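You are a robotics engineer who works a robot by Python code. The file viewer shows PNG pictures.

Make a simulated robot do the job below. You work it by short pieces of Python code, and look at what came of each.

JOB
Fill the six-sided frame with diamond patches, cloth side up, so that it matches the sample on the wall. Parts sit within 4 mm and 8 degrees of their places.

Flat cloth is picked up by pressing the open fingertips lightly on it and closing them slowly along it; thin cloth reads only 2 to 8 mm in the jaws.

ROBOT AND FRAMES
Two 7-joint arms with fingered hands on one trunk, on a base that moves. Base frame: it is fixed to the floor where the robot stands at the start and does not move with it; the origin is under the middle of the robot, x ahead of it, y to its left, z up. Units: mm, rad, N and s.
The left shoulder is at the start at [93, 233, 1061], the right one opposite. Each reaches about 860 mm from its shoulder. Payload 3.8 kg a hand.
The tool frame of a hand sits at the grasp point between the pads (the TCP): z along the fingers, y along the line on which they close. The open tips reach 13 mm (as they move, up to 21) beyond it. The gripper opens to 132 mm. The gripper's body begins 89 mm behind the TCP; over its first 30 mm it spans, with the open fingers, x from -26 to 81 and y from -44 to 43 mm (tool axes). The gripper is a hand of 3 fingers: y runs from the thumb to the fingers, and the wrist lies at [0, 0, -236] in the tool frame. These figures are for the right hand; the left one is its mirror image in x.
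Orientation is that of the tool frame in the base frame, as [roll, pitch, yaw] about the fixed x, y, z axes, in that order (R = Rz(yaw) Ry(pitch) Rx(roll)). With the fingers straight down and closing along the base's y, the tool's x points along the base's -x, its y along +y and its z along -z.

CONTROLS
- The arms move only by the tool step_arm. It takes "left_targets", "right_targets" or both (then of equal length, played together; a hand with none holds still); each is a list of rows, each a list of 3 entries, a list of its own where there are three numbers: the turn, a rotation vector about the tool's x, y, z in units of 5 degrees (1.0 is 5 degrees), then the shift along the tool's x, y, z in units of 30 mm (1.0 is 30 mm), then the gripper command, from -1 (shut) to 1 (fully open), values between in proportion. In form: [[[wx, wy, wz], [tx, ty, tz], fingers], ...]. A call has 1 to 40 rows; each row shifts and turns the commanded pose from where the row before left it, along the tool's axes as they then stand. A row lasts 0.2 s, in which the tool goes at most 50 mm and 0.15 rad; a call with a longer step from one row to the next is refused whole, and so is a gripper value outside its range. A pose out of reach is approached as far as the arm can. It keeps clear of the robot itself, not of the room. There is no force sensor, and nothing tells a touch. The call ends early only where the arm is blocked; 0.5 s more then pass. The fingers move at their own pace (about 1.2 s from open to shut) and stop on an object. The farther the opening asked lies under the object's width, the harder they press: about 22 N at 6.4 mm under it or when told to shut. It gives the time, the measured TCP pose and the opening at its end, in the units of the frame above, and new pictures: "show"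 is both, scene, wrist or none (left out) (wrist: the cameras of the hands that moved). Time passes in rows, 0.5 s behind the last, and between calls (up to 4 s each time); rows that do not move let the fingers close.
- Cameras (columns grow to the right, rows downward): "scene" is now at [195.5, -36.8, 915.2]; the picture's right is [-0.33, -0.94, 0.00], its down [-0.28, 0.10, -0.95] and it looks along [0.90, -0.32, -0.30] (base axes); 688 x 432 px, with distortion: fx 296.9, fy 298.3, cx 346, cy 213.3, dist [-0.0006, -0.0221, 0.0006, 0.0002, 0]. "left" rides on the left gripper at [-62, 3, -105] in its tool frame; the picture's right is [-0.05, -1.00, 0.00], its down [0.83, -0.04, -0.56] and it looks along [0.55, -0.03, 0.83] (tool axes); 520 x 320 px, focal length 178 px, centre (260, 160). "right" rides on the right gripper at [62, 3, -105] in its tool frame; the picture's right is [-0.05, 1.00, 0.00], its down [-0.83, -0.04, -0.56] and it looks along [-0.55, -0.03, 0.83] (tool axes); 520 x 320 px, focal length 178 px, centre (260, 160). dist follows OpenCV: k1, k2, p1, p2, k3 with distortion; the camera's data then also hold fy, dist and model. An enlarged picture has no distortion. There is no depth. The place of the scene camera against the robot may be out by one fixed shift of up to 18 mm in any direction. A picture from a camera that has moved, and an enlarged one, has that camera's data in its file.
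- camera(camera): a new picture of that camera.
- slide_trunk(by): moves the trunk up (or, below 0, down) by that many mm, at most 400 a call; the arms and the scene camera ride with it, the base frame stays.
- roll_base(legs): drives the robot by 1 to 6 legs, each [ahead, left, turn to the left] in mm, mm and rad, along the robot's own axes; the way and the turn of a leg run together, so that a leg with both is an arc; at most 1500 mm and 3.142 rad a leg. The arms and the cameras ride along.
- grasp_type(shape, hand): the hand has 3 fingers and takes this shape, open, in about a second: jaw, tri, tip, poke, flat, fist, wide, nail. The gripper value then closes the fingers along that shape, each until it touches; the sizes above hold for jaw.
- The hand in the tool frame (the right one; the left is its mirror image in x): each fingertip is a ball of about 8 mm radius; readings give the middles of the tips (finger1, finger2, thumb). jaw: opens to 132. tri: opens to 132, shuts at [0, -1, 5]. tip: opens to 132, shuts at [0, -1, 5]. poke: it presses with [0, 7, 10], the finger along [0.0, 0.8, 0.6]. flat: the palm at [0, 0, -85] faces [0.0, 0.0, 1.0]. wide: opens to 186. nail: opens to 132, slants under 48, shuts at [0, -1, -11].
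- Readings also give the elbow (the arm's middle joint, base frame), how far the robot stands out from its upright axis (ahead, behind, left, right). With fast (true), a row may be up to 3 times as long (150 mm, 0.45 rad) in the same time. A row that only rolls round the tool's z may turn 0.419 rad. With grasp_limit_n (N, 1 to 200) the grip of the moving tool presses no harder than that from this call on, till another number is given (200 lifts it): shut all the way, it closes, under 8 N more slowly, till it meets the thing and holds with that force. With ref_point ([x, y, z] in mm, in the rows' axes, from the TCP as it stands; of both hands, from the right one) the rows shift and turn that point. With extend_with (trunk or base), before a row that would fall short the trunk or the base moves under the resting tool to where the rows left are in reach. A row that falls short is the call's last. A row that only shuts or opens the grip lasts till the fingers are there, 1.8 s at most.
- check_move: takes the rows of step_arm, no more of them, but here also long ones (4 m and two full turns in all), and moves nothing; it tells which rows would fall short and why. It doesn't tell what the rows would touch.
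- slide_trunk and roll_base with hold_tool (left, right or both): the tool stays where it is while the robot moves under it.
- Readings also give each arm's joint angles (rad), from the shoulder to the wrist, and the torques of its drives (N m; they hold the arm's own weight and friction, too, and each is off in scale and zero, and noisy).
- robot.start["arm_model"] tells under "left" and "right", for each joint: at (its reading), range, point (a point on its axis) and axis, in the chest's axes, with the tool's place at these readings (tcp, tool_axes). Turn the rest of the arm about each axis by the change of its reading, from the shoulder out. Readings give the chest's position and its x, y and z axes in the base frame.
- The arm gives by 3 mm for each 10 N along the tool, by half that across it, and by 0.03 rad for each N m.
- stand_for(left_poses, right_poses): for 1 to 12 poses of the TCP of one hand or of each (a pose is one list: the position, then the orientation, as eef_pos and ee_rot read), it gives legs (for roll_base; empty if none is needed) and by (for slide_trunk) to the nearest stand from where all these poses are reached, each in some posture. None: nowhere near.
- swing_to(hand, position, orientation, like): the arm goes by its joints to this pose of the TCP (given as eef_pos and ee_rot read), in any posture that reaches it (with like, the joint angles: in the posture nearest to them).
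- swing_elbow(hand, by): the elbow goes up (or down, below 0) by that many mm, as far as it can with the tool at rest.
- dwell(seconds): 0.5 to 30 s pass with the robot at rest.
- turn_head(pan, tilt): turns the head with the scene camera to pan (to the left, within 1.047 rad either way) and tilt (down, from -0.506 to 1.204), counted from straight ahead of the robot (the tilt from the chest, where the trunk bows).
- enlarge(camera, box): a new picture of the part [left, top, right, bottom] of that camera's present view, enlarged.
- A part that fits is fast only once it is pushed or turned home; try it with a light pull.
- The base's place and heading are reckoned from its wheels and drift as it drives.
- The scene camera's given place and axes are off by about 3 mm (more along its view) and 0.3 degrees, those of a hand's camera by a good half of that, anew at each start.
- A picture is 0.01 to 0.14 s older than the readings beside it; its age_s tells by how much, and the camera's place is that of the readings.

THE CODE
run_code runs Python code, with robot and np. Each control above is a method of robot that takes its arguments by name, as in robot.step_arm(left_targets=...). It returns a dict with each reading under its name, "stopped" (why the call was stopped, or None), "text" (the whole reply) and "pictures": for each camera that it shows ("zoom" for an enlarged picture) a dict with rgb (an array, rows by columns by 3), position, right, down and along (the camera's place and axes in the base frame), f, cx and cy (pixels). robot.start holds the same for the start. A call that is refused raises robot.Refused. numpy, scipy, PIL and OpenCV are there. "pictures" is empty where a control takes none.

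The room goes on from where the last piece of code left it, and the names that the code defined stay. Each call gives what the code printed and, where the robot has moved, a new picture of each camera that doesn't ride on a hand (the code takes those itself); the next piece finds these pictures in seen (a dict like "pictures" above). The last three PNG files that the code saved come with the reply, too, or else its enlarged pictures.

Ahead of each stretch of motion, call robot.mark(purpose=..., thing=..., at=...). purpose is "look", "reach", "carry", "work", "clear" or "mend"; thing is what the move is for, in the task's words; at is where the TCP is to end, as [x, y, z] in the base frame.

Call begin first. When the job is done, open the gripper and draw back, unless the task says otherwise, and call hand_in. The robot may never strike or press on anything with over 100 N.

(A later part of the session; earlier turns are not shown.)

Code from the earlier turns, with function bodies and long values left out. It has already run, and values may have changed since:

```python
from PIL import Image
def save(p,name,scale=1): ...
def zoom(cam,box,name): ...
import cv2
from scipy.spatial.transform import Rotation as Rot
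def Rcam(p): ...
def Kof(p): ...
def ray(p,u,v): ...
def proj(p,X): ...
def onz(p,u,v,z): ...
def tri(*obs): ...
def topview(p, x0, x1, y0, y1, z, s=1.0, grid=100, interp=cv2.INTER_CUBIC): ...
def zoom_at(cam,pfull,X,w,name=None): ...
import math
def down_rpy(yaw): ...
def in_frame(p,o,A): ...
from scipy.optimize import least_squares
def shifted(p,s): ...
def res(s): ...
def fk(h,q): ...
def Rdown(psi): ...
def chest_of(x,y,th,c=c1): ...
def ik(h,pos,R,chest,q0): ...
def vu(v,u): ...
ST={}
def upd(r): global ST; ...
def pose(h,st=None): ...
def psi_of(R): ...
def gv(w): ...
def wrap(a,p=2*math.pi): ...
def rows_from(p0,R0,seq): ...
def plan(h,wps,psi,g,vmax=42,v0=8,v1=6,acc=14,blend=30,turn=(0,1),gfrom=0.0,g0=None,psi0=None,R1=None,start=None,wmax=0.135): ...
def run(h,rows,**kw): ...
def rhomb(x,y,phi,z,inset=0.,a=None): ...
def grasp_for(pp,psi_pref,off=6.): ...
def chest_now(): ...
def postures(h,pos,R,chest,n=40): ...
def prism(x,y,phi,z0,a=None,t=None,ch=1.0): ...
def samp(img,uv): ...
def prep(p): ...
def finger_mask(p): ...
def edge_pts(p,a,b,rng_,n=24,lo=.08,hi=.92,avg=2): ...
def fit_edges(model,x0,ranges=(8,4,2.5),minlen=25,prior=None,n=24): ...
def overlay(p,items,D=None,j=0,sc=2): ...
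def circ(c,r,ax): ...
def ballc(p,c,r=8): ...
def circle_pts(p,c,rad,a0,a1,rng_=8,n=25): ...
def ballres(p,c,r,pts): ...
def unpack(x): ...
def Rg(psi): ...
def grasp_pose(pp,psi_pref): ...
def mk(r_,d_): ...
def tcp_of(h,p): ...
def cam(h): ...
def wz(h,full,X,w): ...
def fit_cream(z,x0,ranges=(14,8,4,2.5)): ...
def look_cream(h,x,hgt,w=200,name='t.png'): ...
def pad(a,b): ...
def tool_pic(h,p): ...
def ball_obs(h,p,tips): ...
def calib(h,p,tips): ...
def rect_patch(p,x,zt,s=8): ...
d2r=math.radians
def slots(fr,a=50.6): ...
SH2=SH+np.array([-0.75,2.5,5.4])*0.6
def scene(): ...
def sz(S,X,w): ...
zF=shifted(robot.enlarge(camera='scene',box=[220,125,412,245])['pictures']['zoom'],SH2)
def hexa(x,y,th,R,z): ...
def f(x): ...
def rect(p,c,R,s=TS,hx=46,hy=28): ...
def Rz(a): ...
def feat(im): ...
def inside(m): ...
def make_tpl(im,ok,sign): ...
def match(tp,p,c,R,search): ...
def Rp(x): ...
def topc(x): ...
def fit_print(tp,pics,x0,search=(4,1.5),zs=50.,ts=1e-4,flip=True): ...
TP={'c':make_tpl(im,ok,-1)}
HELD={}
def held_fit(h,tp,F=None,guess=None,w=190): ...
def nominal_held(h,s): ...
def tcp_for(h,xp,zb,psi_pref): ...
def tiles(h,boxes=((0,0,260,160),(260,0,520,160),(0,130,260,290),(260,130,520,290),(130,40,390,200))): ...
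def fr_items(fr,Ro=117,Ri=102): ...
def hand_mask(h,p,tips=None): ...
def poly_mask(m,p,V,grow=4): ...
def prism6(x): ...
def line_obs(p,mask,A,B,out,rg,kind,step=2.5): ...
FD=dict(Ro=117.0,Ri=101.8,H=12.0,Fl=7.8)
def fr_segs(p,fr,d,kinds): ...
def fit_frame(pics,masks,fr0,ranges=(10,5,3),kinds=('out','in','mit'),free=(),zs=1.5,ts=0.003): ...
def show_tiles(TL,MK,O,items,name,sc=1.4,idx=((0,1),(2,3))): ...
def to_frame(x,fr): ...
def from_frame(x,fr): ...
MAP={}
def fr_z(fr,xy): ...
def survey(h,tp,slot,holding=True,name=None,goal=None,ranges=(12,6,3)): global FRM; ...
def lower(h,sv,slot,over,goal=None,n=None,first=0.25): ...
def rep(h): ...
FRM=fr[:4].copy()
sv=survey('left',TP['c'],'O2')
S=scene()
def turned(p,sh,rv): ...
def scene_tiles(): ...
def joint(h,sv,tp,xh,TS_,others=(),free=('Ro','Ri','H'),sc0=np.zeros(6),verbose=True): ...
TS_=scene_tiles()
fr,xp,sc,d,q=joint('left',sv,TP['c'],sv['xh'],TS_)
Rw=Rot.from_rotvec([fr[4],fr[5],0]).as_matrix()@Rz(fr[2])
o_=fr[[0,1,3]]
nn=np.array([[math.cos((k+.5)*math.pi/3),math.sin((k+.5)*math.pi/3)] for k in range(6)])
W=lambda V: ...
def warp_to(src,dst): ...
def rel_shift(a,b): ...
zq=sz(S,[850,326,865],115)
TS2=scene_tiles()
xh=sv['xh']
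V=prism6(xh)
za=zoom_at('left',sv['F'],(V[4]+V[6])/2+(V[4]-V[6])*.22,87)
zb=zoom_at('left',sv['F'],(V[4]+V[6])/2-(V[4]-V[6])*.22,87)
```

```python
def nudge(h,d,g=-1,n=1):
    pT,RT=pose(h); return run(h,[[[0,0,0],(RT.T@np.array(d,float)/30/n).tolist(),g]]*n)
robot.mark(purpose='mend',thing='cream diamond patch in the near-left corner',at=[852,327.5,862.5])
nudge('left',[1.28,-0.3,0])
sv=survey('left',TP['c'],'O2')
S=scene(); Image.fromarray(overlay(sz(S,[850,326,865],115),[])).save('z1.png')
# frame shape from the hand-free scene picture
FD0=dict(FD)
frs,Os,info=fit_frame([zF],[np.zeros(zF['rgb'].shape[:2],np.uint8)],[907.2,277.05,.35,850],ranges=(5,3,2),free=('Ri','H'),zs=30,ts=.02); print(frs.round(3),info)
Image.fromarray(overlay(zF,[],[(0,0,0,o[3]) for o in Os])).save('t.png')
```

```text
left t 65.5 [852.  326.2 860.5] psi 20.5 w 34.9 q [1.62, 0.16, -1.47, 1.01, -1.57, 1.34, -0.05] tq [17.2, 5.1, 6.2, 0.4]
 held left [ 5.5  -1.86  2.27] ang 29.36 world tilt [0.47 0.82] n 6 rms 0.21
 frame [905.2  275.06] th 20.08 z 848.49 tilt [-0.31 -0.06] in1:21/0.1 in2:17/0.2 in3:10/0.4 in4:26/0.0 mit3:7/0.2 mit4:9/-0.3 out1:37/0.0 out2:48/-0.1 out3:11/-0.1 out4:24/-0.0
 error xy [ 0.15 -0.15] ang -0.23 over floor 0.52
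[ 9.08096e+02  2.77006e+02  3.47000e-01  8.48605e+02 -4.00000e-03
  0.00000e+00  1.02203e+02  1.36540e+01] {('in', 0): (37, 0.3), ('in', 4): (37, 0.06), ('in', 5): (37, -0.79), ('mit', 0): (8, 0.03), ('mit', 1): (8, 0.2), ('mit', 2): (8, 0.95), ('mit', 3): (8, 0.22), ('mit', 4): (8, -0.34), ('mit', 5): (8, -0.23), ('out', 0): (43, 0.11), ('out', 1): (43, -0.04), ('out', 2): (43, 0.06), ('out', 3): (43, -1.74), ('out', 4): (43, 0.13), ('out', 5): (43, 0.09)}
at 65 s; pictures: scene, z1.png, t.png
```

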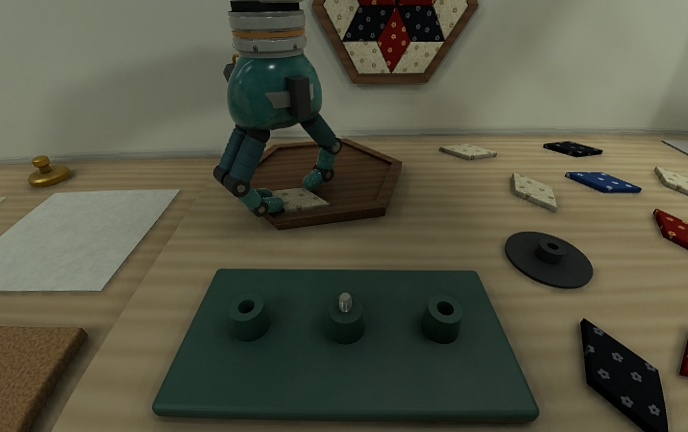

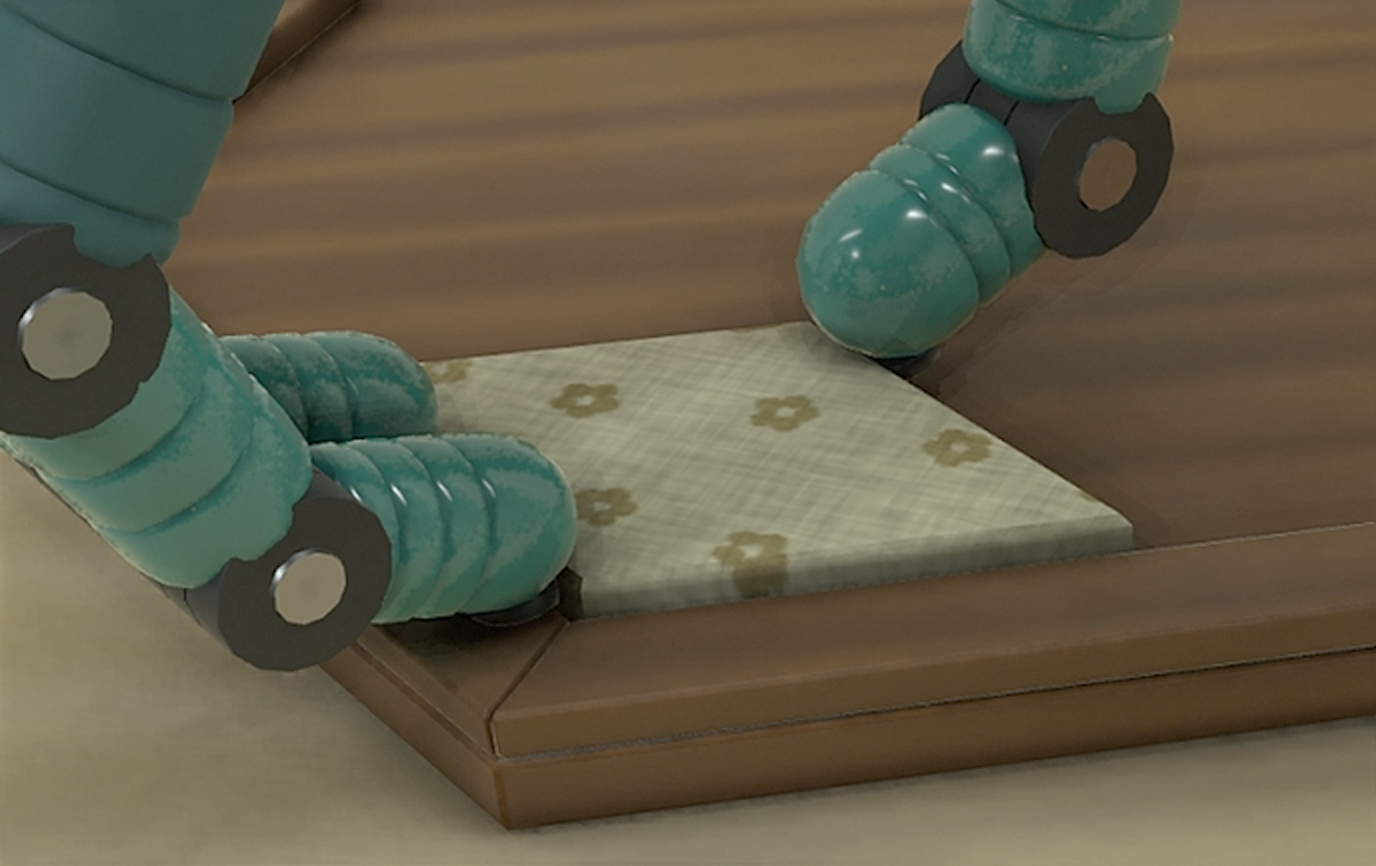

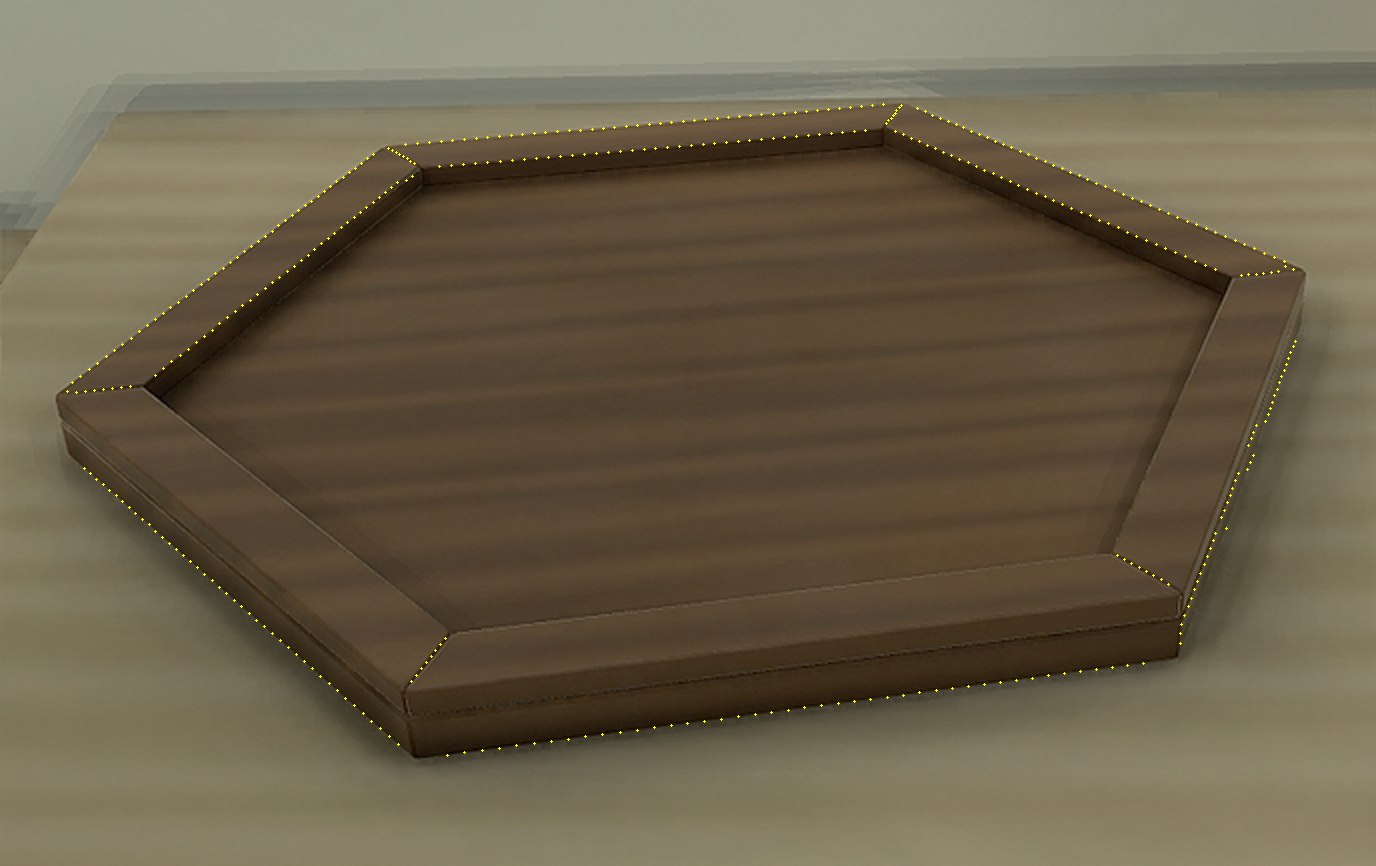

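```python
FD=dict(Ro=116.0,Ri=101.0,H=13.0,Fl=8.0,c=0.8)
def fr_segs(p,fr,d,kinds):
    Rw=Rot.from_rotvec([fr[4],fr[5],0]).as_matrix()@Rz(fr[2]); o=np.array([fr[0],fr[1],fr[3]]); cp=Rw.T@(p['position']-o); S_=[]; c=d['c']; cr=c/.866
    def hx(R,z): return hexa(0,0,0,R,z)@Rw.T+o
    for k in range(6):
        k2=(k+1)%6; n=np.array([math.cos((k+.5)*math.pi/3),math.sin((k+.5)*math.pi/3),0]); nw=Rw@n
        def seg(V): return V[k]+(V[k2]-V[k])*.04,V[k]+(V[k2]-V[k])*.96
        e=cp@n-100.5; hh=cp[2]-13
        if 'out' in kinds and not(0<e<0.25*hh):
            S_.append(('out',k,*seg(hx(d['Ro'],c) if 0<e<hh else hx(d['Ro']-cr,0) if e>=hh else hx(d['Ro'],d['H']-c) if -e<hh else hx(d['Ro']-cr,d['H'])),nw,1))
        if 'in' in kinds and cp@n<77: S_.append(('in',k,*seg(hx(d['Ri'],d['H']-c)),nw,1))
        if 'mit' in kinds: S_.append(('mit',k,hx(d['Ri']+2.5,d['H']-c*.6)[k],hx(d['Ro']-2.5,d['H']-c*.6)[k],Rw@np.array([-math.sin(k*math.pi/3),math.cos(k*math.pi/3),0]),0))
    return S_
frs,Os,info=fit_frame([zF],[np.zeros(zF['rgb'].shape[:2],np.uint8)],[907.2,277.05,.35,850],ranges=(5,3,2),free=('Ri','H'),zs=30,ts=.02); print(frs.round(3),info)
sv=survey('left',TP['c'],'O2')
TS_=scene_tiles()
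fr,xp,sc,d,q=joint('left',sv,TP['c'],sv['xh'],TS_,free=('Ro','Ri'))
def report_joint(fr,xp,d,q,name='t.png'):
    Rw=Rot.from_rotvec([fr[4],fr[5],0]).as_matrix()@Rz(fr[2]); o_=fr[[0,1,3]]
    V=(prism6(xp)[:4]-o_)@Rw
    print('underside corners in frame',V.round(2).tolist(),'reach',(V[:,:2]@nn.T).max(0).round(2),'apothem',d['Ri']*.866)
    W=lambda V:V@Rw.T+o_
    Image.fromarray(overlay(q,[(W(hexa(0,0,0,d['Ri']+.92,d['H'])),(0,255,0)),(W(hexa(0,0,0,d['Ro'],d['H']-.8)),(0,255,0)),(W(hexa(0,0,0,d['Ro'],8)),(0,255,255)),(W(hexa(0,0,0,d['Ro'],0.8)),(0,255,0)),(prism6(xp)[4:8],(255,0,255))])).save(name)
report_joint(fr,xp,d,q)
Rw=Rot.from_rotvec([fr[4],fr[5],0]).as_matrix()@Rz(fr[2]); o_=fr[[0,1,3]]; V=prism6(xp)
za=zoom_at('left',sv['F'],V[4]+[0,8,0],87); zb=zoom_at('left',sv['F'],V[6]+[0,-8,0],87)
if proj(sv['F'],V[4])[0,1]>proj(sv['F'],V[6])[0,1]: za=zoom_at('left',sv['F'],V[6]+[0,8,0],87); zb=zoom_at('left',sv['F'],V[4]+[0,-8,0],87)
Image.fromarray(np.vstack([overlay(z_,[],sc=2) for z_ in(za,zb)])).save('t2.png')
```

```text
[ 9.03912e+02  2.78078e+02  3.49000e-01  8.50752e+02 -2.00000e-03
  2.00000e-03  1.01749e+02  1.38670e+01] {('in', 0): (37, 0.07), ('in', 4): (37, 0.06), ('in', 5): (37, -0.31), ('mit', 0): (7, -0.5), ('mit', 1): (7, -0.23), ('mit', 2): (7, 0.24), ('mit', 3): (7, 0.0), ('mit', 4): (7, 0.34), ('mit', 5): (7, 0.4), ('out', 0): (42, 0.06), ('out', 1): (42, 0.01), ('out', 2): (42, 0.0), ('out', 4): (42, 0.0), ('out', 5): (42, -0.1)}
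 held left [ 5.49 -1.87  2.27] ang 29.37 world tilt [0.47 0.79] n 6 rms 0.21
 frame [905.32 275.68] th 19.98 z 849.01 tilt [-0.17 -0.06] in1:28/0.7 in2:17/0.5 in3:10/0.7 in4:26/0.3 mit3:5/0.2 mit4:8/-0.1 out1:35/0.0 out2:46/-0.2 out3:11/-0.3 out4:22/-0.3
 error xy [-0.04 -0.87] ang -0.11 over floor -0.12
scene frame [ 9.02415e+02  2.77841e+02  3.51000e-01  8.52078e+02 -3.00000e-03
  1.00000e-03] {('in', 0): (15, 1.55), ('in', 4): (37, 1.5), ('in', 5): (30, 0.09), ('mit', 0): (8, -1.44), ('mit', 2): (6, -1.13), ('mit', 3): (8, 0.09), ('mit', 4): (8, 0.77), ('mit', 5): (8, 0.76), ('out', 0): (5, -0.3), ('out', 1): (14, -0.27), ('out', 2): (58, 0.12), ('out', 4): (42, -0.72), ('out', 5): (30, -0.35)}
dims {'Ro': np.float64(116.9), 'Ri': np.float64(102.23), 'H': 13.0, 'Fl': 8.0, 'c': 0.8} [0.27 0.26] scene corr [ 0.77 -0.65 -2.78] [ 0.1  -0.1  -0.28] n 6 4
fr [ 9.05559e+02  2.75086e+02  3.46000e-01  8.48261e+02 -1.00000e-03
 -0.00000e+00] xp [8.47024e+02 3.23770e+02 8.71000e-01 8.56744e+02 8.00000e-03 1.50000e-02]
underside corners in frame [[-1.57, 87.03, 8.41], [-50.87, 87.0, 8.95], [-75.5, 44.29, 8.65], [-26.2, 44.32, 8.12]] reach [ 42.15  87.03  87.55  43.24 -44.29 -44.85] apothem 88.52913849280773
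at 65 s; pictures: t.png, t2.png
```

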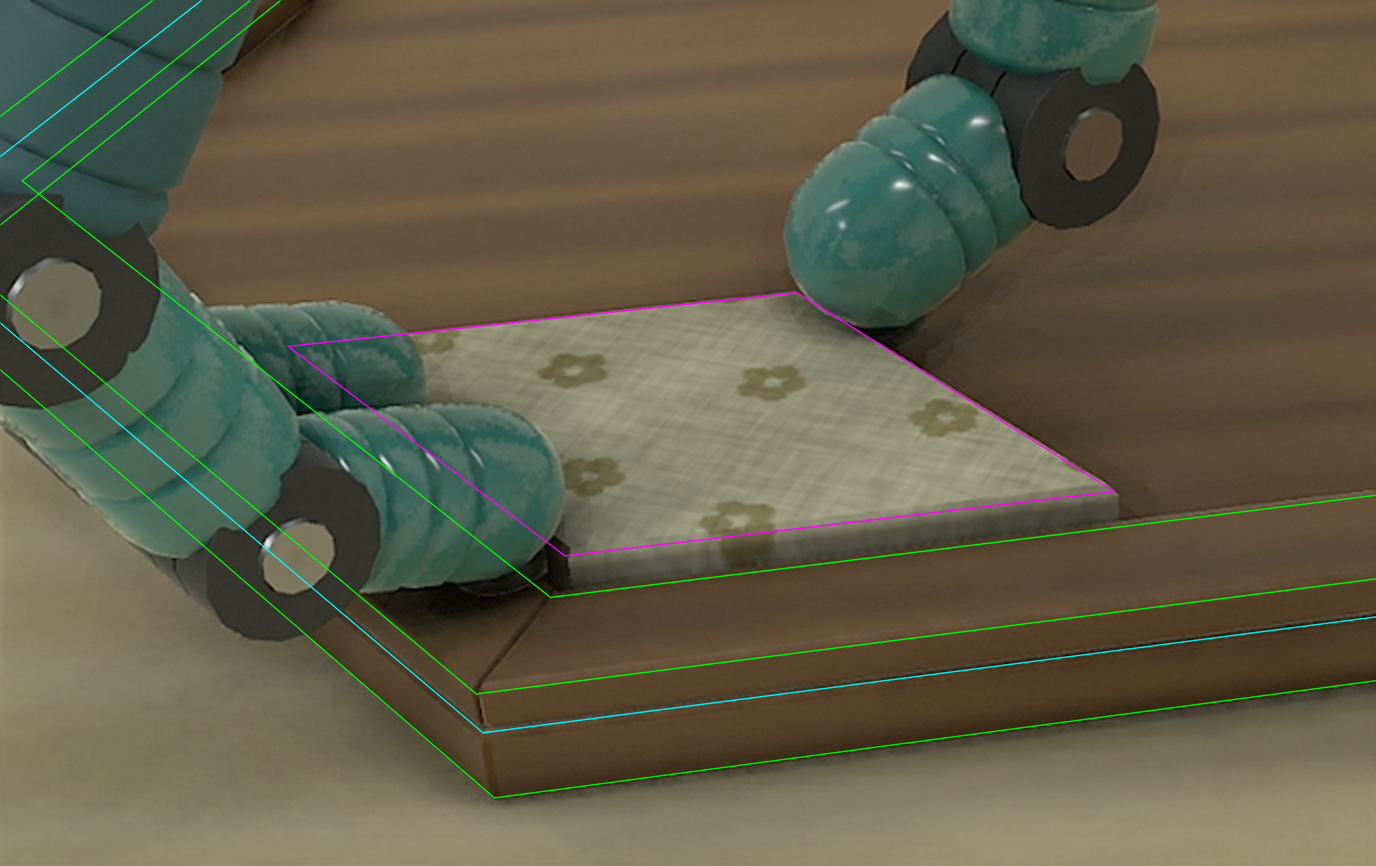

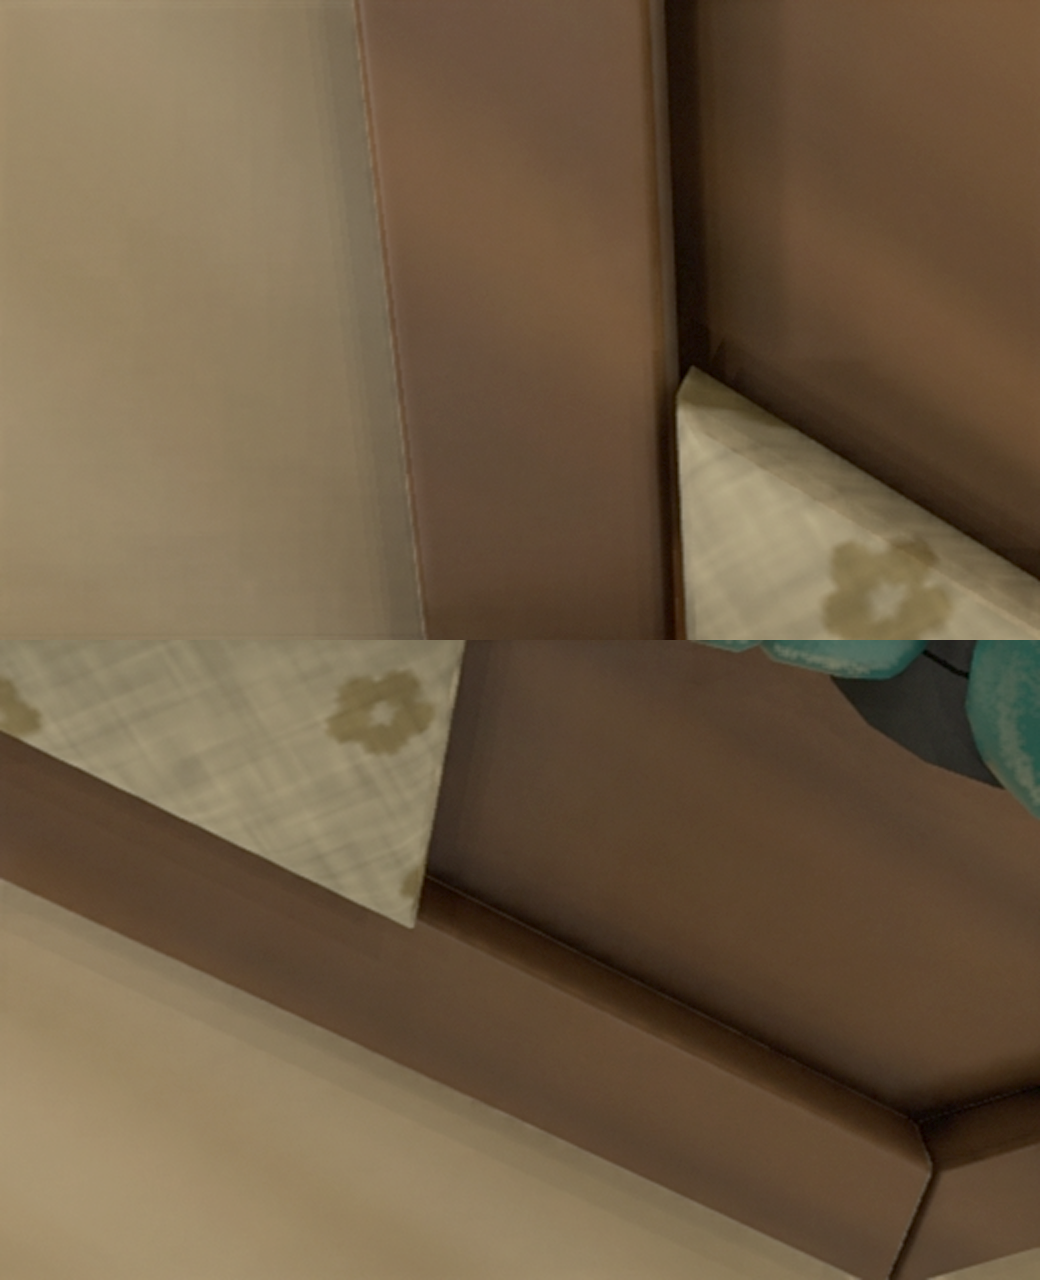

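```python
robot.mark(purpose='clear',thing='cream diamond patch in the near-left corner',at=[852,326,861])
xh0=sv['xh'].copy(); held0=HELD['left']
run('left',[[[0,0,0],[0,0,0],gv(46)]])
sv=survey('left',TP['c'],'O2')
print('moved in tool',HELD['left'][0]-held0[0])
S=scene(); TS_=scene_tiles()
FD['H']=13.7; FD['c']=0.8
fr,xp,sc,d,q=joint('left',sv,TP['c'],sv['xh'],TS_,free=('Ro','Ri','H'))
report_joint(fr,xp,d,q)
```

```text
left t 66.5 [852.5 326.7 860.4] psi 20.7 w 48.1 q [1.62, 0.16, -1.47, 1.01, -1.57, 1.34, -0.05] tq [17.6, 4.4, 6.6, 0.1]
 held left [ 6.18 -1.88  2.38] ang 29.40 world tilt [-0.15  0.17] n 6 rms 0.15
 frame [905.44 275.91] th 19.94 z 849.55 tilt [-0.08 -0.04] in1:28/0.7 in2:17/0.4 in3:10/0.7 in4:26/0.3 mit3:8/0.2 mit4:8/-0.1 out1:36/0.1 out2:47/-0.2 out3:11/-0.2 out4:21/-0.3
 error xy [-0.38 -0.96] ang 0.01 over floor -0.98
moved in tool [ 0.69249217 -0.00615946  0.11194633]
scene frame [ 9.03935e+02  2.77577e+02  3.50000e-01  8.51028e+02 -3.00000e-03
  2.00000e-03] {('in', 0): (18, 1.74), ('in', 4): (37, 1.76), ('in', 5): (32, -0.07), ('mit', 0): (8, -0.97), ('mit', 2): (5, 0.56), ('mit', 3): (8, -0.24), ('mit', 4): (8, -0.03), ('mit', 5): (8, 0.23), ('out', 0): (6, 0.03), ('out', 1): (11, 0.1), ('out', 2): (58, -0.02), ('out', 4): (42, -0.41), ('out', 5): (29, -0.44)}
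dims {'Ro': np.float64(116.66), 'Ri': np.float64(102.02), 'H': np.float64(13.66), 'Fl': 8.0, 'c': 0.8} [0.25 0.24 0.12] scene corr [ 0.12 -0.88 -2.16] [ 0.15 -0.09 -0.2 ] n 6 6
fr [ 9.05587e+02  2.75480e+02  3.47000e-01  8.48263e+02 -0.00000e+00
  0.00000e+00] xp [ 8.46983e+02  3.24015e+02  8.72000e-01  8.56693e+02 -1.00000e-03
 -1.00000e-03]
underside corners in frame [[-1.67, 86.95, 8.45], [-50.97, 86.9, 8.4], [-75.57, 44.18, 8.39], [-26.27, 44.23, 8.45]] reach [ 42.03  86.95  87.59  43.36 -44.18 -44.87] apothem 88.3481605527927
at 67 s; pictures: scene, t.png
```

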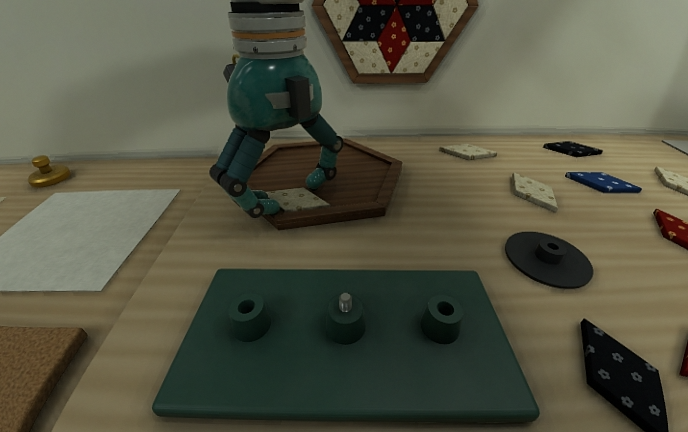

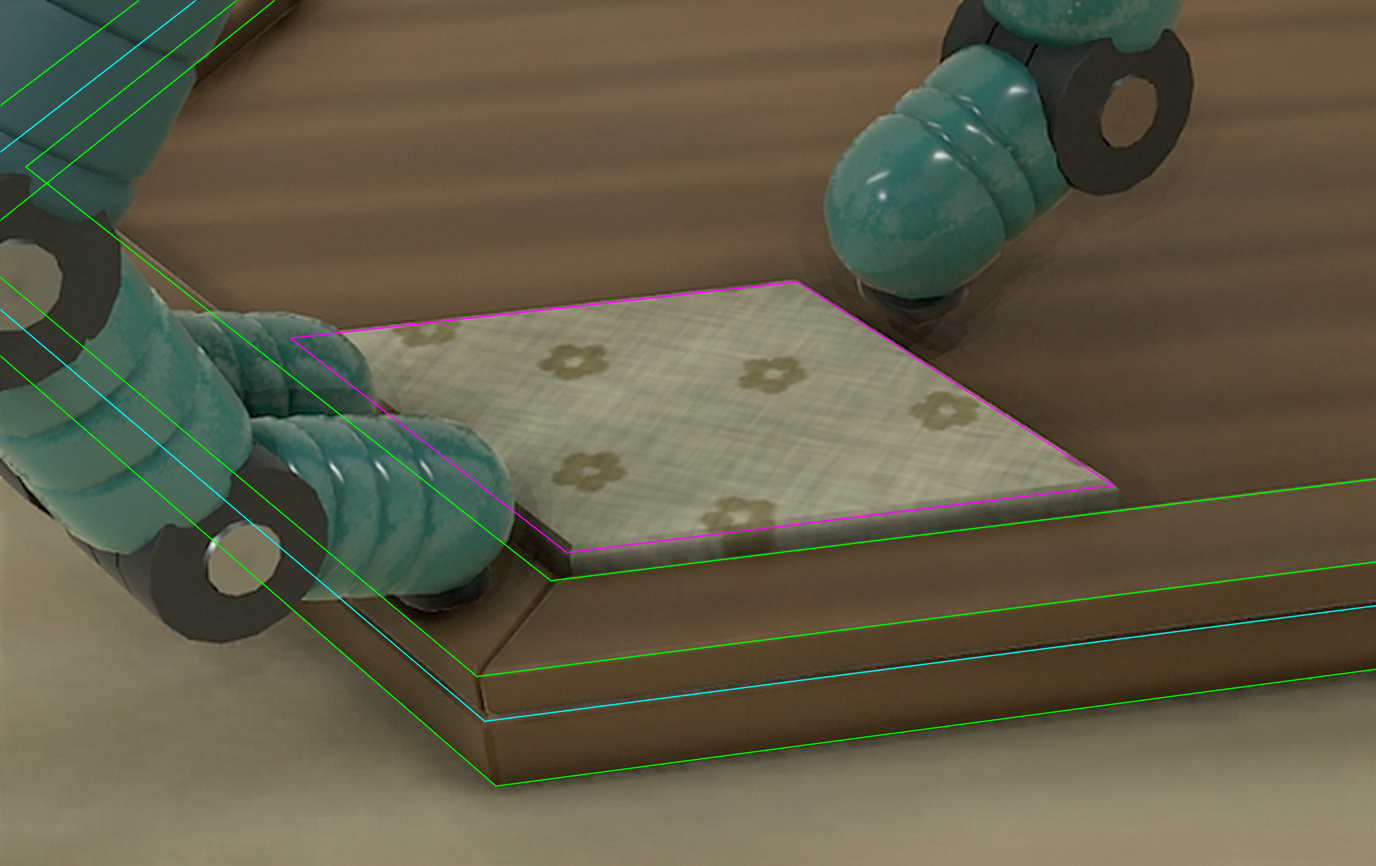

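```python
FD=dict(Ro=116.66,Ri=102.02,H=13.66,Fl=8.42,c=0.8); AL=50.8; SLF=slots([0,0,0],AL)
pT,RT=sv['pT'],sv['RT']; print(ST['left_fingertips'])
tipsW=[pT+RT@np.array(t) for t in ST['left_fingertips']]
print('ball heights over floor by reading',[round(t[2]-fr[3]-FD['Fl'],2) for t in tipsW])
zb_=zoom_at('left',sv['F'],pT,230); obs=ball_obs('left',zb_,ST['left_fingertips'])
for i,(c,a0,a1,rad) in {2:((892,218),100,250,33.5),1:((443,497),-50,30,39)}.items():
    pts=circle_pts(q,np.array(c)/2,rad,a0,a1,7)
    s=least_squares(lambda X:np.r_[ballres(zb_,X[:3],X[3],obs[i]),ballres(q,X[:3],X[3],pts),(X[3]-8)/3],np.r_[tipsW[i],8],loss='soft_l1',f_scale=.1)
    print(i,s.x.round(2),'over floor %.2f'%(s.x[2]-fr[3]-FD['Fl']),'tool',(RT.T@(s.x[:3]-pT)).round(2))
sv=survey('left',TP['c'],'O2')
MAP['O2']=(to_frame(xp,fr),TP['c']); print(MAP['O2'][0],SLF['O2'])
```

```text
[[-12.2, 31.0, -11.1], [12.6, 31.5, -12.1], [0.2, -32.2, -10.7]]
ball heights over floor by reading [np.float64(13.11), np.float64(13.84), np.float64(13.23)]
2 [863.19 296.94 870.73   8.25] over floor 14.05 tool [  0.17 -33.06 -11.51]
1 [830.68 351.26 869.81   7.79] over floor 13.13 tool [ 11.56  29.22 -11.35]
 held left [ 6.17 -1.88  2.39] ang 29.43 world tilt [-0.17  0.2 ] n 6 rms 0.16
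 frame [905.48 275.49] th 19.96 z 848.23 tilt [-0.04 -0.03] in1:23/-0.0 in2:17/-0.0 in3:10/0.5 in4:26/0.1 mit3:8/0.2 mit4:8/-0.3 out1:36/0.2 out2:47/-0.1 out3:11/0.0 out4:22/-0.1
 error xy [-0.33 -0.56] ang 0.01 over floor -0.15
[-38.61635633  65.56575394   0.52471584] [-38.09999999999998, 65.99113576837422, 0.5235987755982983]
at 67 s; pictures: 236_zoom.png, 237_zoom.png, 238_zoom.png
```

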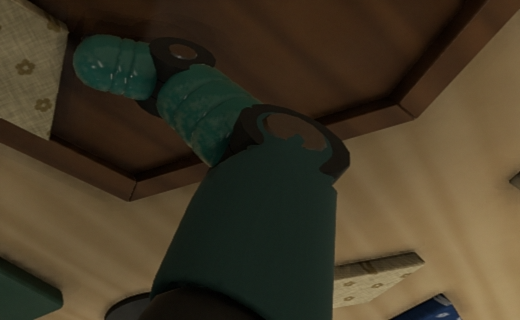

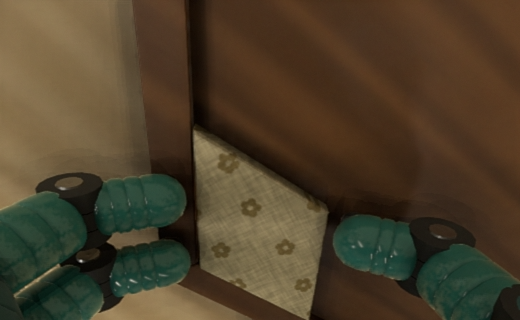

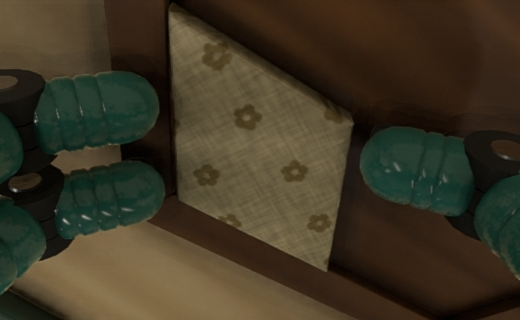

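```python
TILT=d2r(0.8); HG=2.6
def outdir(slot,fr): 
    v=from_frame(SLF[slot],fr)[:2]-fr[:2]; return v/np.linalg.norm(v)
def goal_in(slot,b):
    g=np.array(SLF[slot],float); g[:2]-=b*g[:2]/np.linalg.norm(g[:2]); return g
pl,Rl0=pose('left')
rowsL=plan('left',[pl+[0,0,70],[700,700,1040]],d2r(10),gv(46),vmax=44,v0=6,acc=12,blend=45)
g=from_frame(goal_in('O1',1.0),FRM); p1,R1_,ps=tcp_for('right',g,850+8.4+12,0.35); print(p1,np.degrees(ps))
rowsR=plan('right',[[p1[0]-3,p1[1]-8,945],p1],ps,-1,vmax=34,v0=5,v1=4,acc=8,blend=60,R1=R1_)
rowsR=[[[0,0,0],[0,0,0],-1]]*2+rowsR
print(len(rowsL),len(rowsR)); rowsR,rowsL=pad(rowsR,rowsL)
cm=robot.check_move(left_targets=rowsL,right_targets=rowsR); print(cm['text'][:200])
if 'fall short' not in cm['text']:
    robot.mark(purpose='carry',thing='cream diamond patch to the left corner of the frame',at=[*p1[:2],861])
    upd(robot.step_arm(left_targets=rowsL,right_targets=rowsR)); rep('left'); rep('right')
    sv=survey('right',TP['c'],'O1',name='t.png',ranges=(14,7,4,3))
```

```text
[912.80836862 347.74413973 873.03925602] 19.963481986675028
15 17
every row is in reach
left fingertips at the last pose, as now bent (base frame): [[708.0, 733.0, 1050.0], [685.0, 729.0, 1051.0], [707.0, 668.0, 1050.0]]
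right fingertips at the last pose, as now ben
left t 71.0 [ 702.4  699.5 1040.4] psi 9.9 w 44.2 q [1.59, 1.56, -1.26, 2.26, -1.3, 1.51, -0.37] tq [10.9, 4.2, 7.4, -1.2]
right t 71.0 [912.7 347.9 875.4] psi 20.1 w 35.0 q [1.58, 0.57, -1.52, 1.19, -1.49, 1.31, 2.16] tq [25.1, 5.8, 3.7, -0.5]
 held right [-6.23 -0.51  2.72] ang -30.05 world tilt [0.49 0.2 ] n 6 rms 0.31
 frame [905.16 276.79] th 19.94 z 849.13 tilt [-0.12 -0.01] in0:23/-0.0 in1:29/0.1 in4:34/0.3 in5:13/-0.1 mit0:8/-0.0 mit5:8/0.1 out0:16/0.1 out1:41/-0.2 out4:31/-0.1 out5:14/0.1
 error xy [-0.63 -0.3 ] ang 0.05 over floor 15.36
at 71 s; pictures: scene, t.png
```

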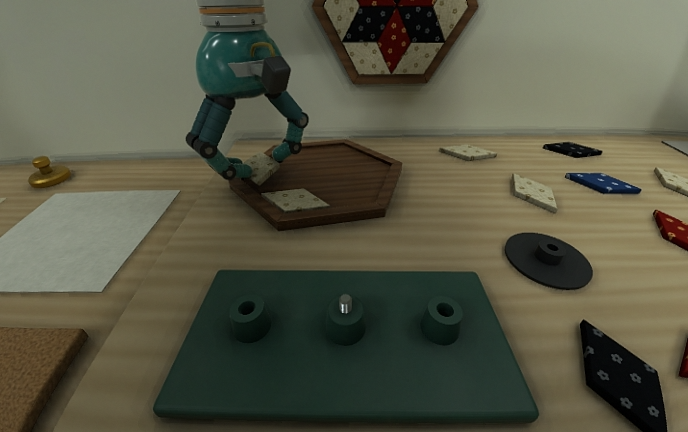

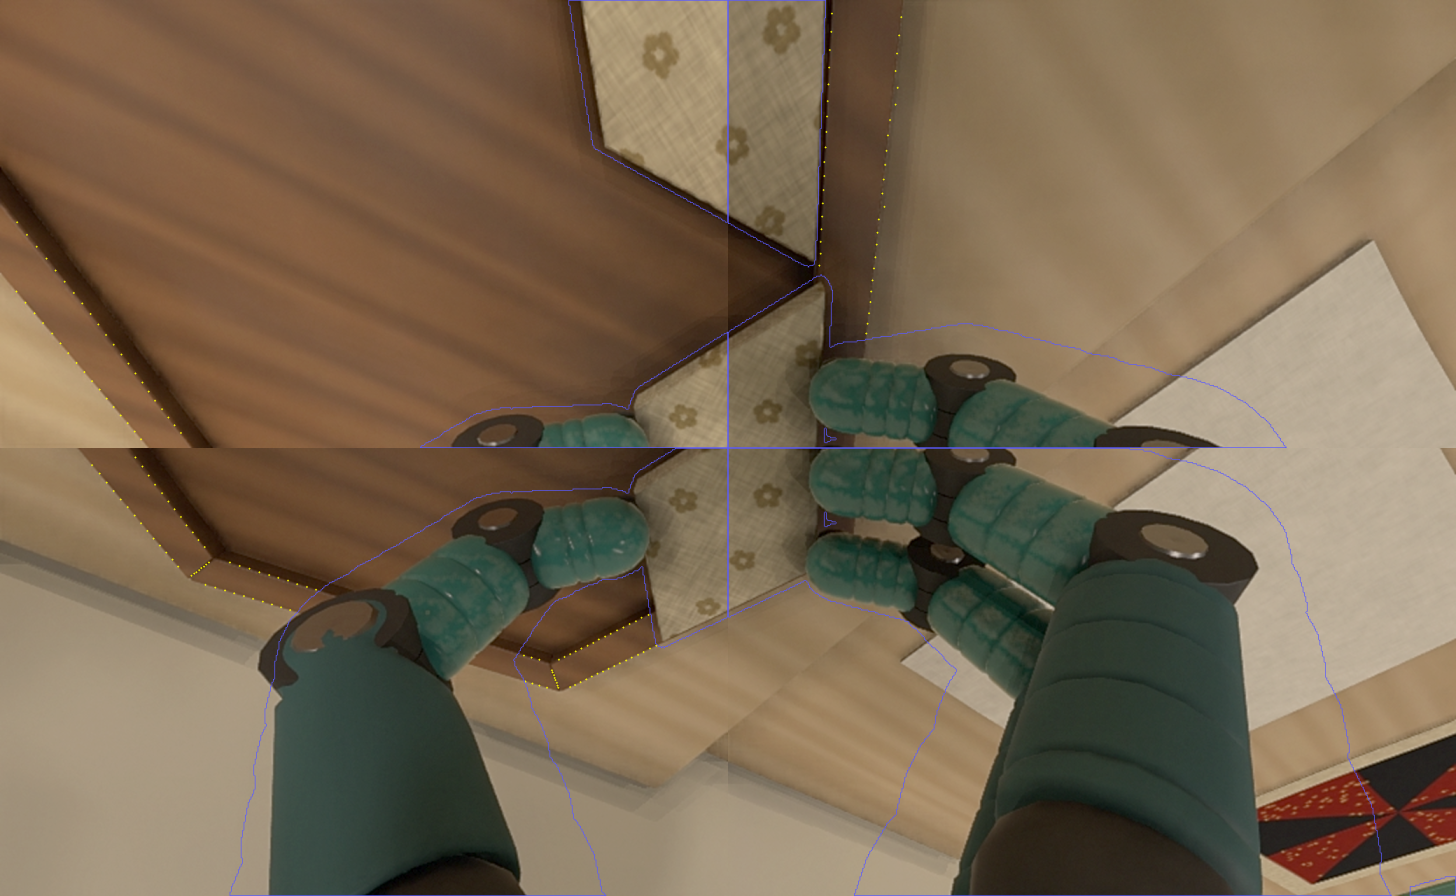

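```python
def placed(h,sv,names=None,update=False):
    fr=sv['fr']; out={}
    for n,(xm,tp) in MAP.items():
        if names and n not in names: continue
        w=from_frame(xm,fr); zf=fr_z(fr,w)+FD['Fl']; u,v=proj(sv['F'],[w[0],w[1],zf+8])[0]
        if not(-20<u<540 and -25<v<260): continue
        dist=np.linalg.norm(sv['F']['position']-[w[0],w[1],zf]); p=zoom_at(h,sv['F'],[w[0],w[1],zf+8],float(np.clip(200*128/dist*(1+.6*abs(u-260)/260),100,260)))
        m=hand_mask(h,p)
        if sv['xh'] is not None: poly_mask(m,p,prism6(sv['xh']),2)
        p['_m']=m>0
        x,k,rms=fit_print(tp,p,np.r_[w,zf,fr[4:6]],search=(3,1.2),zs=.02,flip=False)
        if x is None: continue
        xf=to_frame(x,fr); out[n]=xf; e=xf-SLF[n]
        print('  %s off goal (%.2f %.2f) %.2f deg; moved (%.2f %.2f) n%d rms %.2f'%(n,e[0],e[1],math.degrees(wrap(e[2],math.pi)),*(xf-xm)[:2],k,rms))
        if update and k>=3 and rms<0.6: MAP[n]=(xf,tp)
    return out
def lower(h,sv,slot,over,goal=None,n=None,first=0.25,rotmin=0.8):
    g=from_frame(SLF[slot] if goal is None else goal,sv['fr']); pT,RT=sv['pT'],sv['RT']; xh=sv['xh']; zb=fr_z(sv['fr'],g)+FD['Fl']+over
    rvw=np.array([sv['fr'][4]-xh[4],sv['fr'][5]-xh[5],wrap(g[2]-xh[2],math.pi)])
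    if np.linalg.norm(rvw[:2])<d2r(rotmin): rvw[:2]=0
    if abs(rvw[2])<d2r(0.25): rvw[2]=0
    R1_=Rot.from_rotvec(rvw).as_matrix()@RT; d=np.array([g[0],g[1],zb])-R1_@HELD[h][0]-pT
    n=n or int(np.clip(np.ceil(abs(d[2])/4)+1,2,6)); seq=[]; rv=RT.T@rvw
    zf=np.cumsum([first if n>2 else .4]+[1]*(n-2)+[.6]); zf/=zf[-1]
    for i in range(n):
        a=min(1,(i+1)/(1 if n<=3 else 2)); seq.append((pT+[a*d[0],a*d[1],zf[i]*d[2]],RT@Rot.from_rotvec(rv*a).as_matrix(),-1))
    print(' move',d.round(2),np.degrees(rvw).round(2)); return run(h,rows_from(pT,RT,seq))
placed('right',sv)
lower('right',sv,'O1',1.0,goal=goal_in('O1',0.7))
sv=survey('right',TP['c'],'O1'); placed('right',sv)
def side(X,name='z1.png',w=115):
    global S
    S=scene(); Image.fromarray(overlay(sz(S,X,w),[])).save(name)
side([*sv['xh'][:2],865])
```

```text
O2 off goal (0.14 -0.55) -0.10 deg; moved (0.66 -0.12) n4 rms 0.52
 move [  0.51  -0.39 -14.35] [0. 0. 0.]
right t 72.3 [913.  347.5 861.5] psi 20.1 w 35.0 q [1.56, 0.56, -1.53, 1.18, -1.51, 1.3, 2.15] tq [25.2, 4.9, 3.6, -0.7]
 held right [-6.25 -0.5   2.73] ang -30.05 world tilt [0.5  0.25] n 6 rms 0.27
 frame [906.01 276.32] th 19.99 z 849.43 tilt [-0.02 -0.01] in0:17/0.0 in1:9/0.3 in4:27/0.0 in5:9/-0.1 mit0:8/0.1 mit5:8/0.1 out0:46/0.0 out1:36/-0.1 out4:24/-0.1 out5:10/-0.0
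 error xy [-0.93 -2.11] ang 0.01 over floor 0.50
  O2 off goal (0.11 -0.51) -0.02 deg; moved (0.63 -0.08) n3 rms 0.21
at 72 s; pictures: scene, z1.png
```

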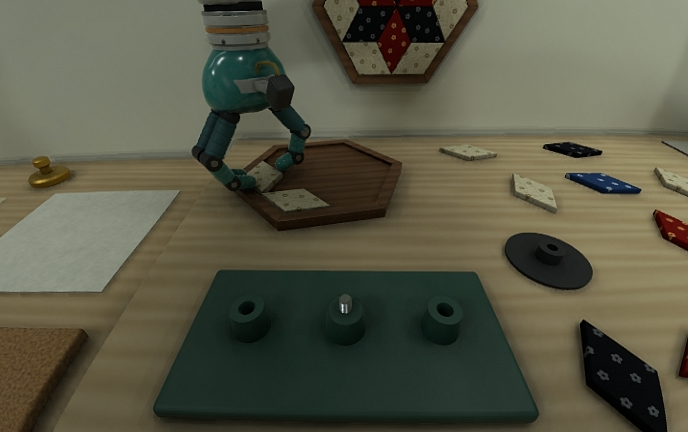

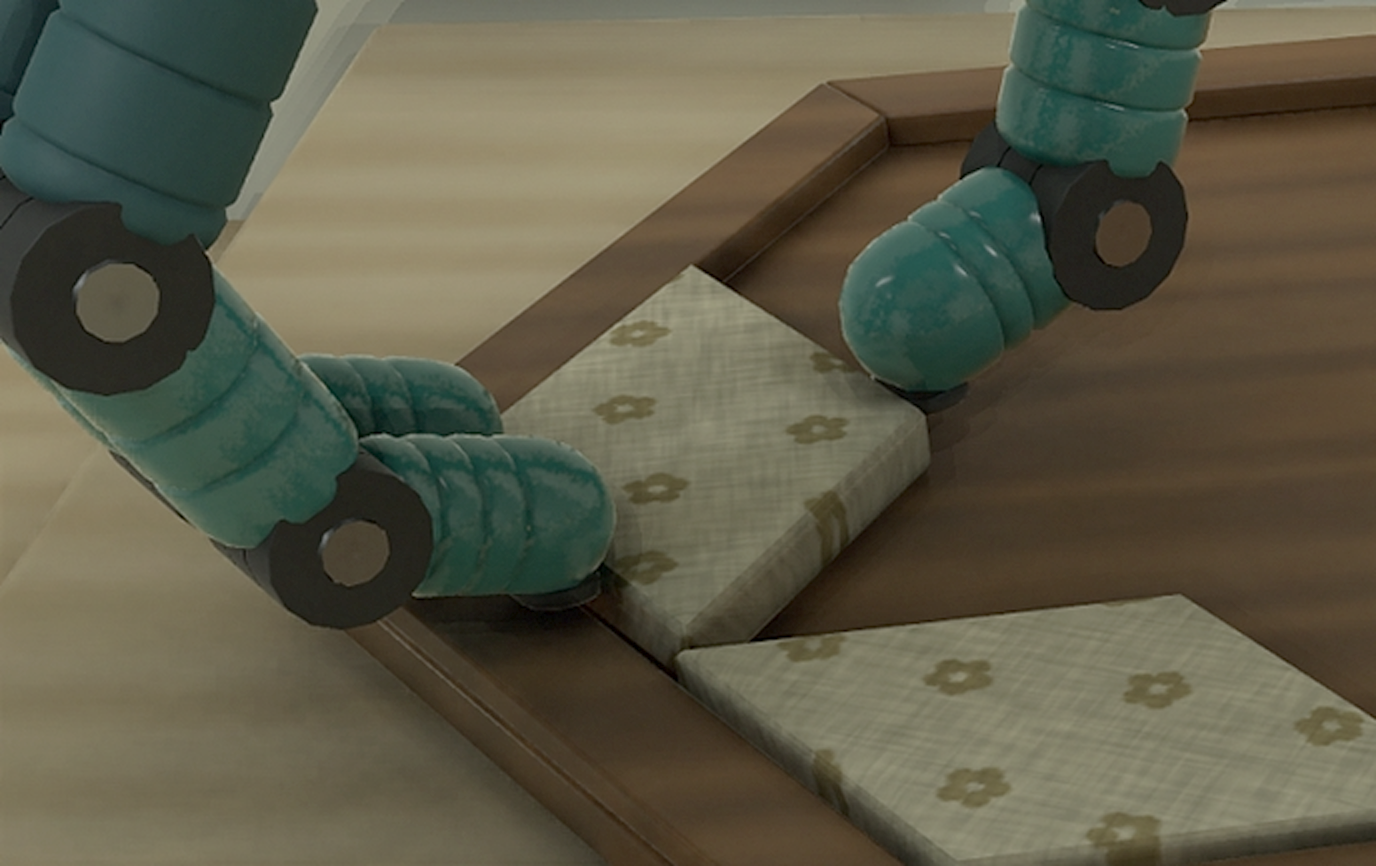

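```python
TS_=scene_tiles()
oth=[np.r_[from_frame(xm,sv['fr']),sv['fr'][3]+FD['Fl'],0,0] for xm,tp in MAP.values()]
fr,xp,sc,d,q=joint('right',sv,TP['c'],sv['xh'],TS_,others=oth,free=())
report_joint(fr,xp,d,q); print('O1 off',(to_frame(xp,fr)-SLF['O1'])[:2])
qq=turned(sz(S,[*oth[0][:2],865],115),sc[:3],sc[3:])
x,k,rms=fit_print(TP['c'],qq,np.r_[from_frame(MAP['O2'][0],fr),fr_z(fr,oth[0])+FD['Fl'],fr[4:6]],zs=.02,flip=False); print('O2 by scene',(to_frame(x,fr)-SLF['O2'])[:2],k,rms)
fr2,xp2,sc2,d2,q2=joint('right',sv,TP['c'],sv['xh'],TS_,others=oth,free=('Ro','Ri','H'))
```

```text
scene frame [ 9.05515e+02  2.76968e+02  3.50000e-01  8.50075e+02 -2.00000e-03
  2.00000e-03] {('in', 0): (14, 1.11), ('in', 4): (37, 1.04), ('in', 5): (41, -0.39), ('mit', 0): (8, -0.74), ('mit', 2): (6, 0.32), ('mit', 3): (8, -0.12), ('mit', 4): (7, 0.63), ('mit', 5): (8, 1.01), ('out', 0): (29, 0.22), ('out', 1): (54, -0.05), ('out', 2): (58, 0.02), ('out', 4): (42, -0.26), ('out', 5): (46, -0.14)}
dims {'Ro': 116.66, 'Ri': 102.02, 'H': 13.66, 'Fl': 8.42, 'c': 0.8} [] scene corr [ 0.64  0.05 -1.11] [ 0.04 -0.08 -0.13] n 6 6
fr [ 9.06196e+02  2.76405e+02  3.47000e-01  8.49375e+02 -2.00000e-03
  1.00000e-03] xp [9.18373e+02 3.49264e+02 2.96700e+00 8.58227e+02 1.00000e-02 3.00000e-03]
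underside corners in frame [[-0.76, 85.64, 9.17], [23.95, 42.98, 8.73], [73.25, 43.05, 8.81], [48.54, 85.71, 9.26]] reach [ 84.96  85.71  43.48 -42.16 -42.98  41.91] apothem 88.34931999999999
O1 off [-1.84391092 -1.63080993]
O2 by scene [-0.52631357 -0.27604795] 6 0.23539931727821856
scene frame [ 9.05515e+02  2.76968e+02  3.50000e-01  8.50075e+02 -2.00000e-03
  2.00000e-03] {('in', 0): (14, 1.11), ('in', 4): (37, 1.04), ('in', 5): (41, -0.39), ('mit', 0): (8, -0.74), ('mit', 2): (6, 0.32), ('mit', 3): (8, -0.12), ('mit', 4): (7, 0.63), ('mit', 5): (8, 1.01), ('out', 0): (29, 0.22), ('out', 1): (54, -0.05), ('out', 2): (58, 0.02), ('out', 4): (42, -0.26), ('out', 5): (46, -0.14)}
dims {'Ro': np.float64(116.39), 'Ri': np.float64(101.96), 'H': np.float64(13.63), 'Fl': 8.42, 'c': 0.8} [0.28 0.26 0.12] scene corr [ 1.3   0.26 -1.6 ] [ 0.01 -0.11 -0.16] n 6 6
fr [ 9.06117e+02  2.76557e+02  3.47000e-01  8.49536e+02 -2.00000e-03
  0.00000e+00] xp [9.18310e+02 3.49245e+02 2.96700e+00 8.58317e+02 1.00000e-02 4.00000e-03]
at 72 s; pictures: t.png
```

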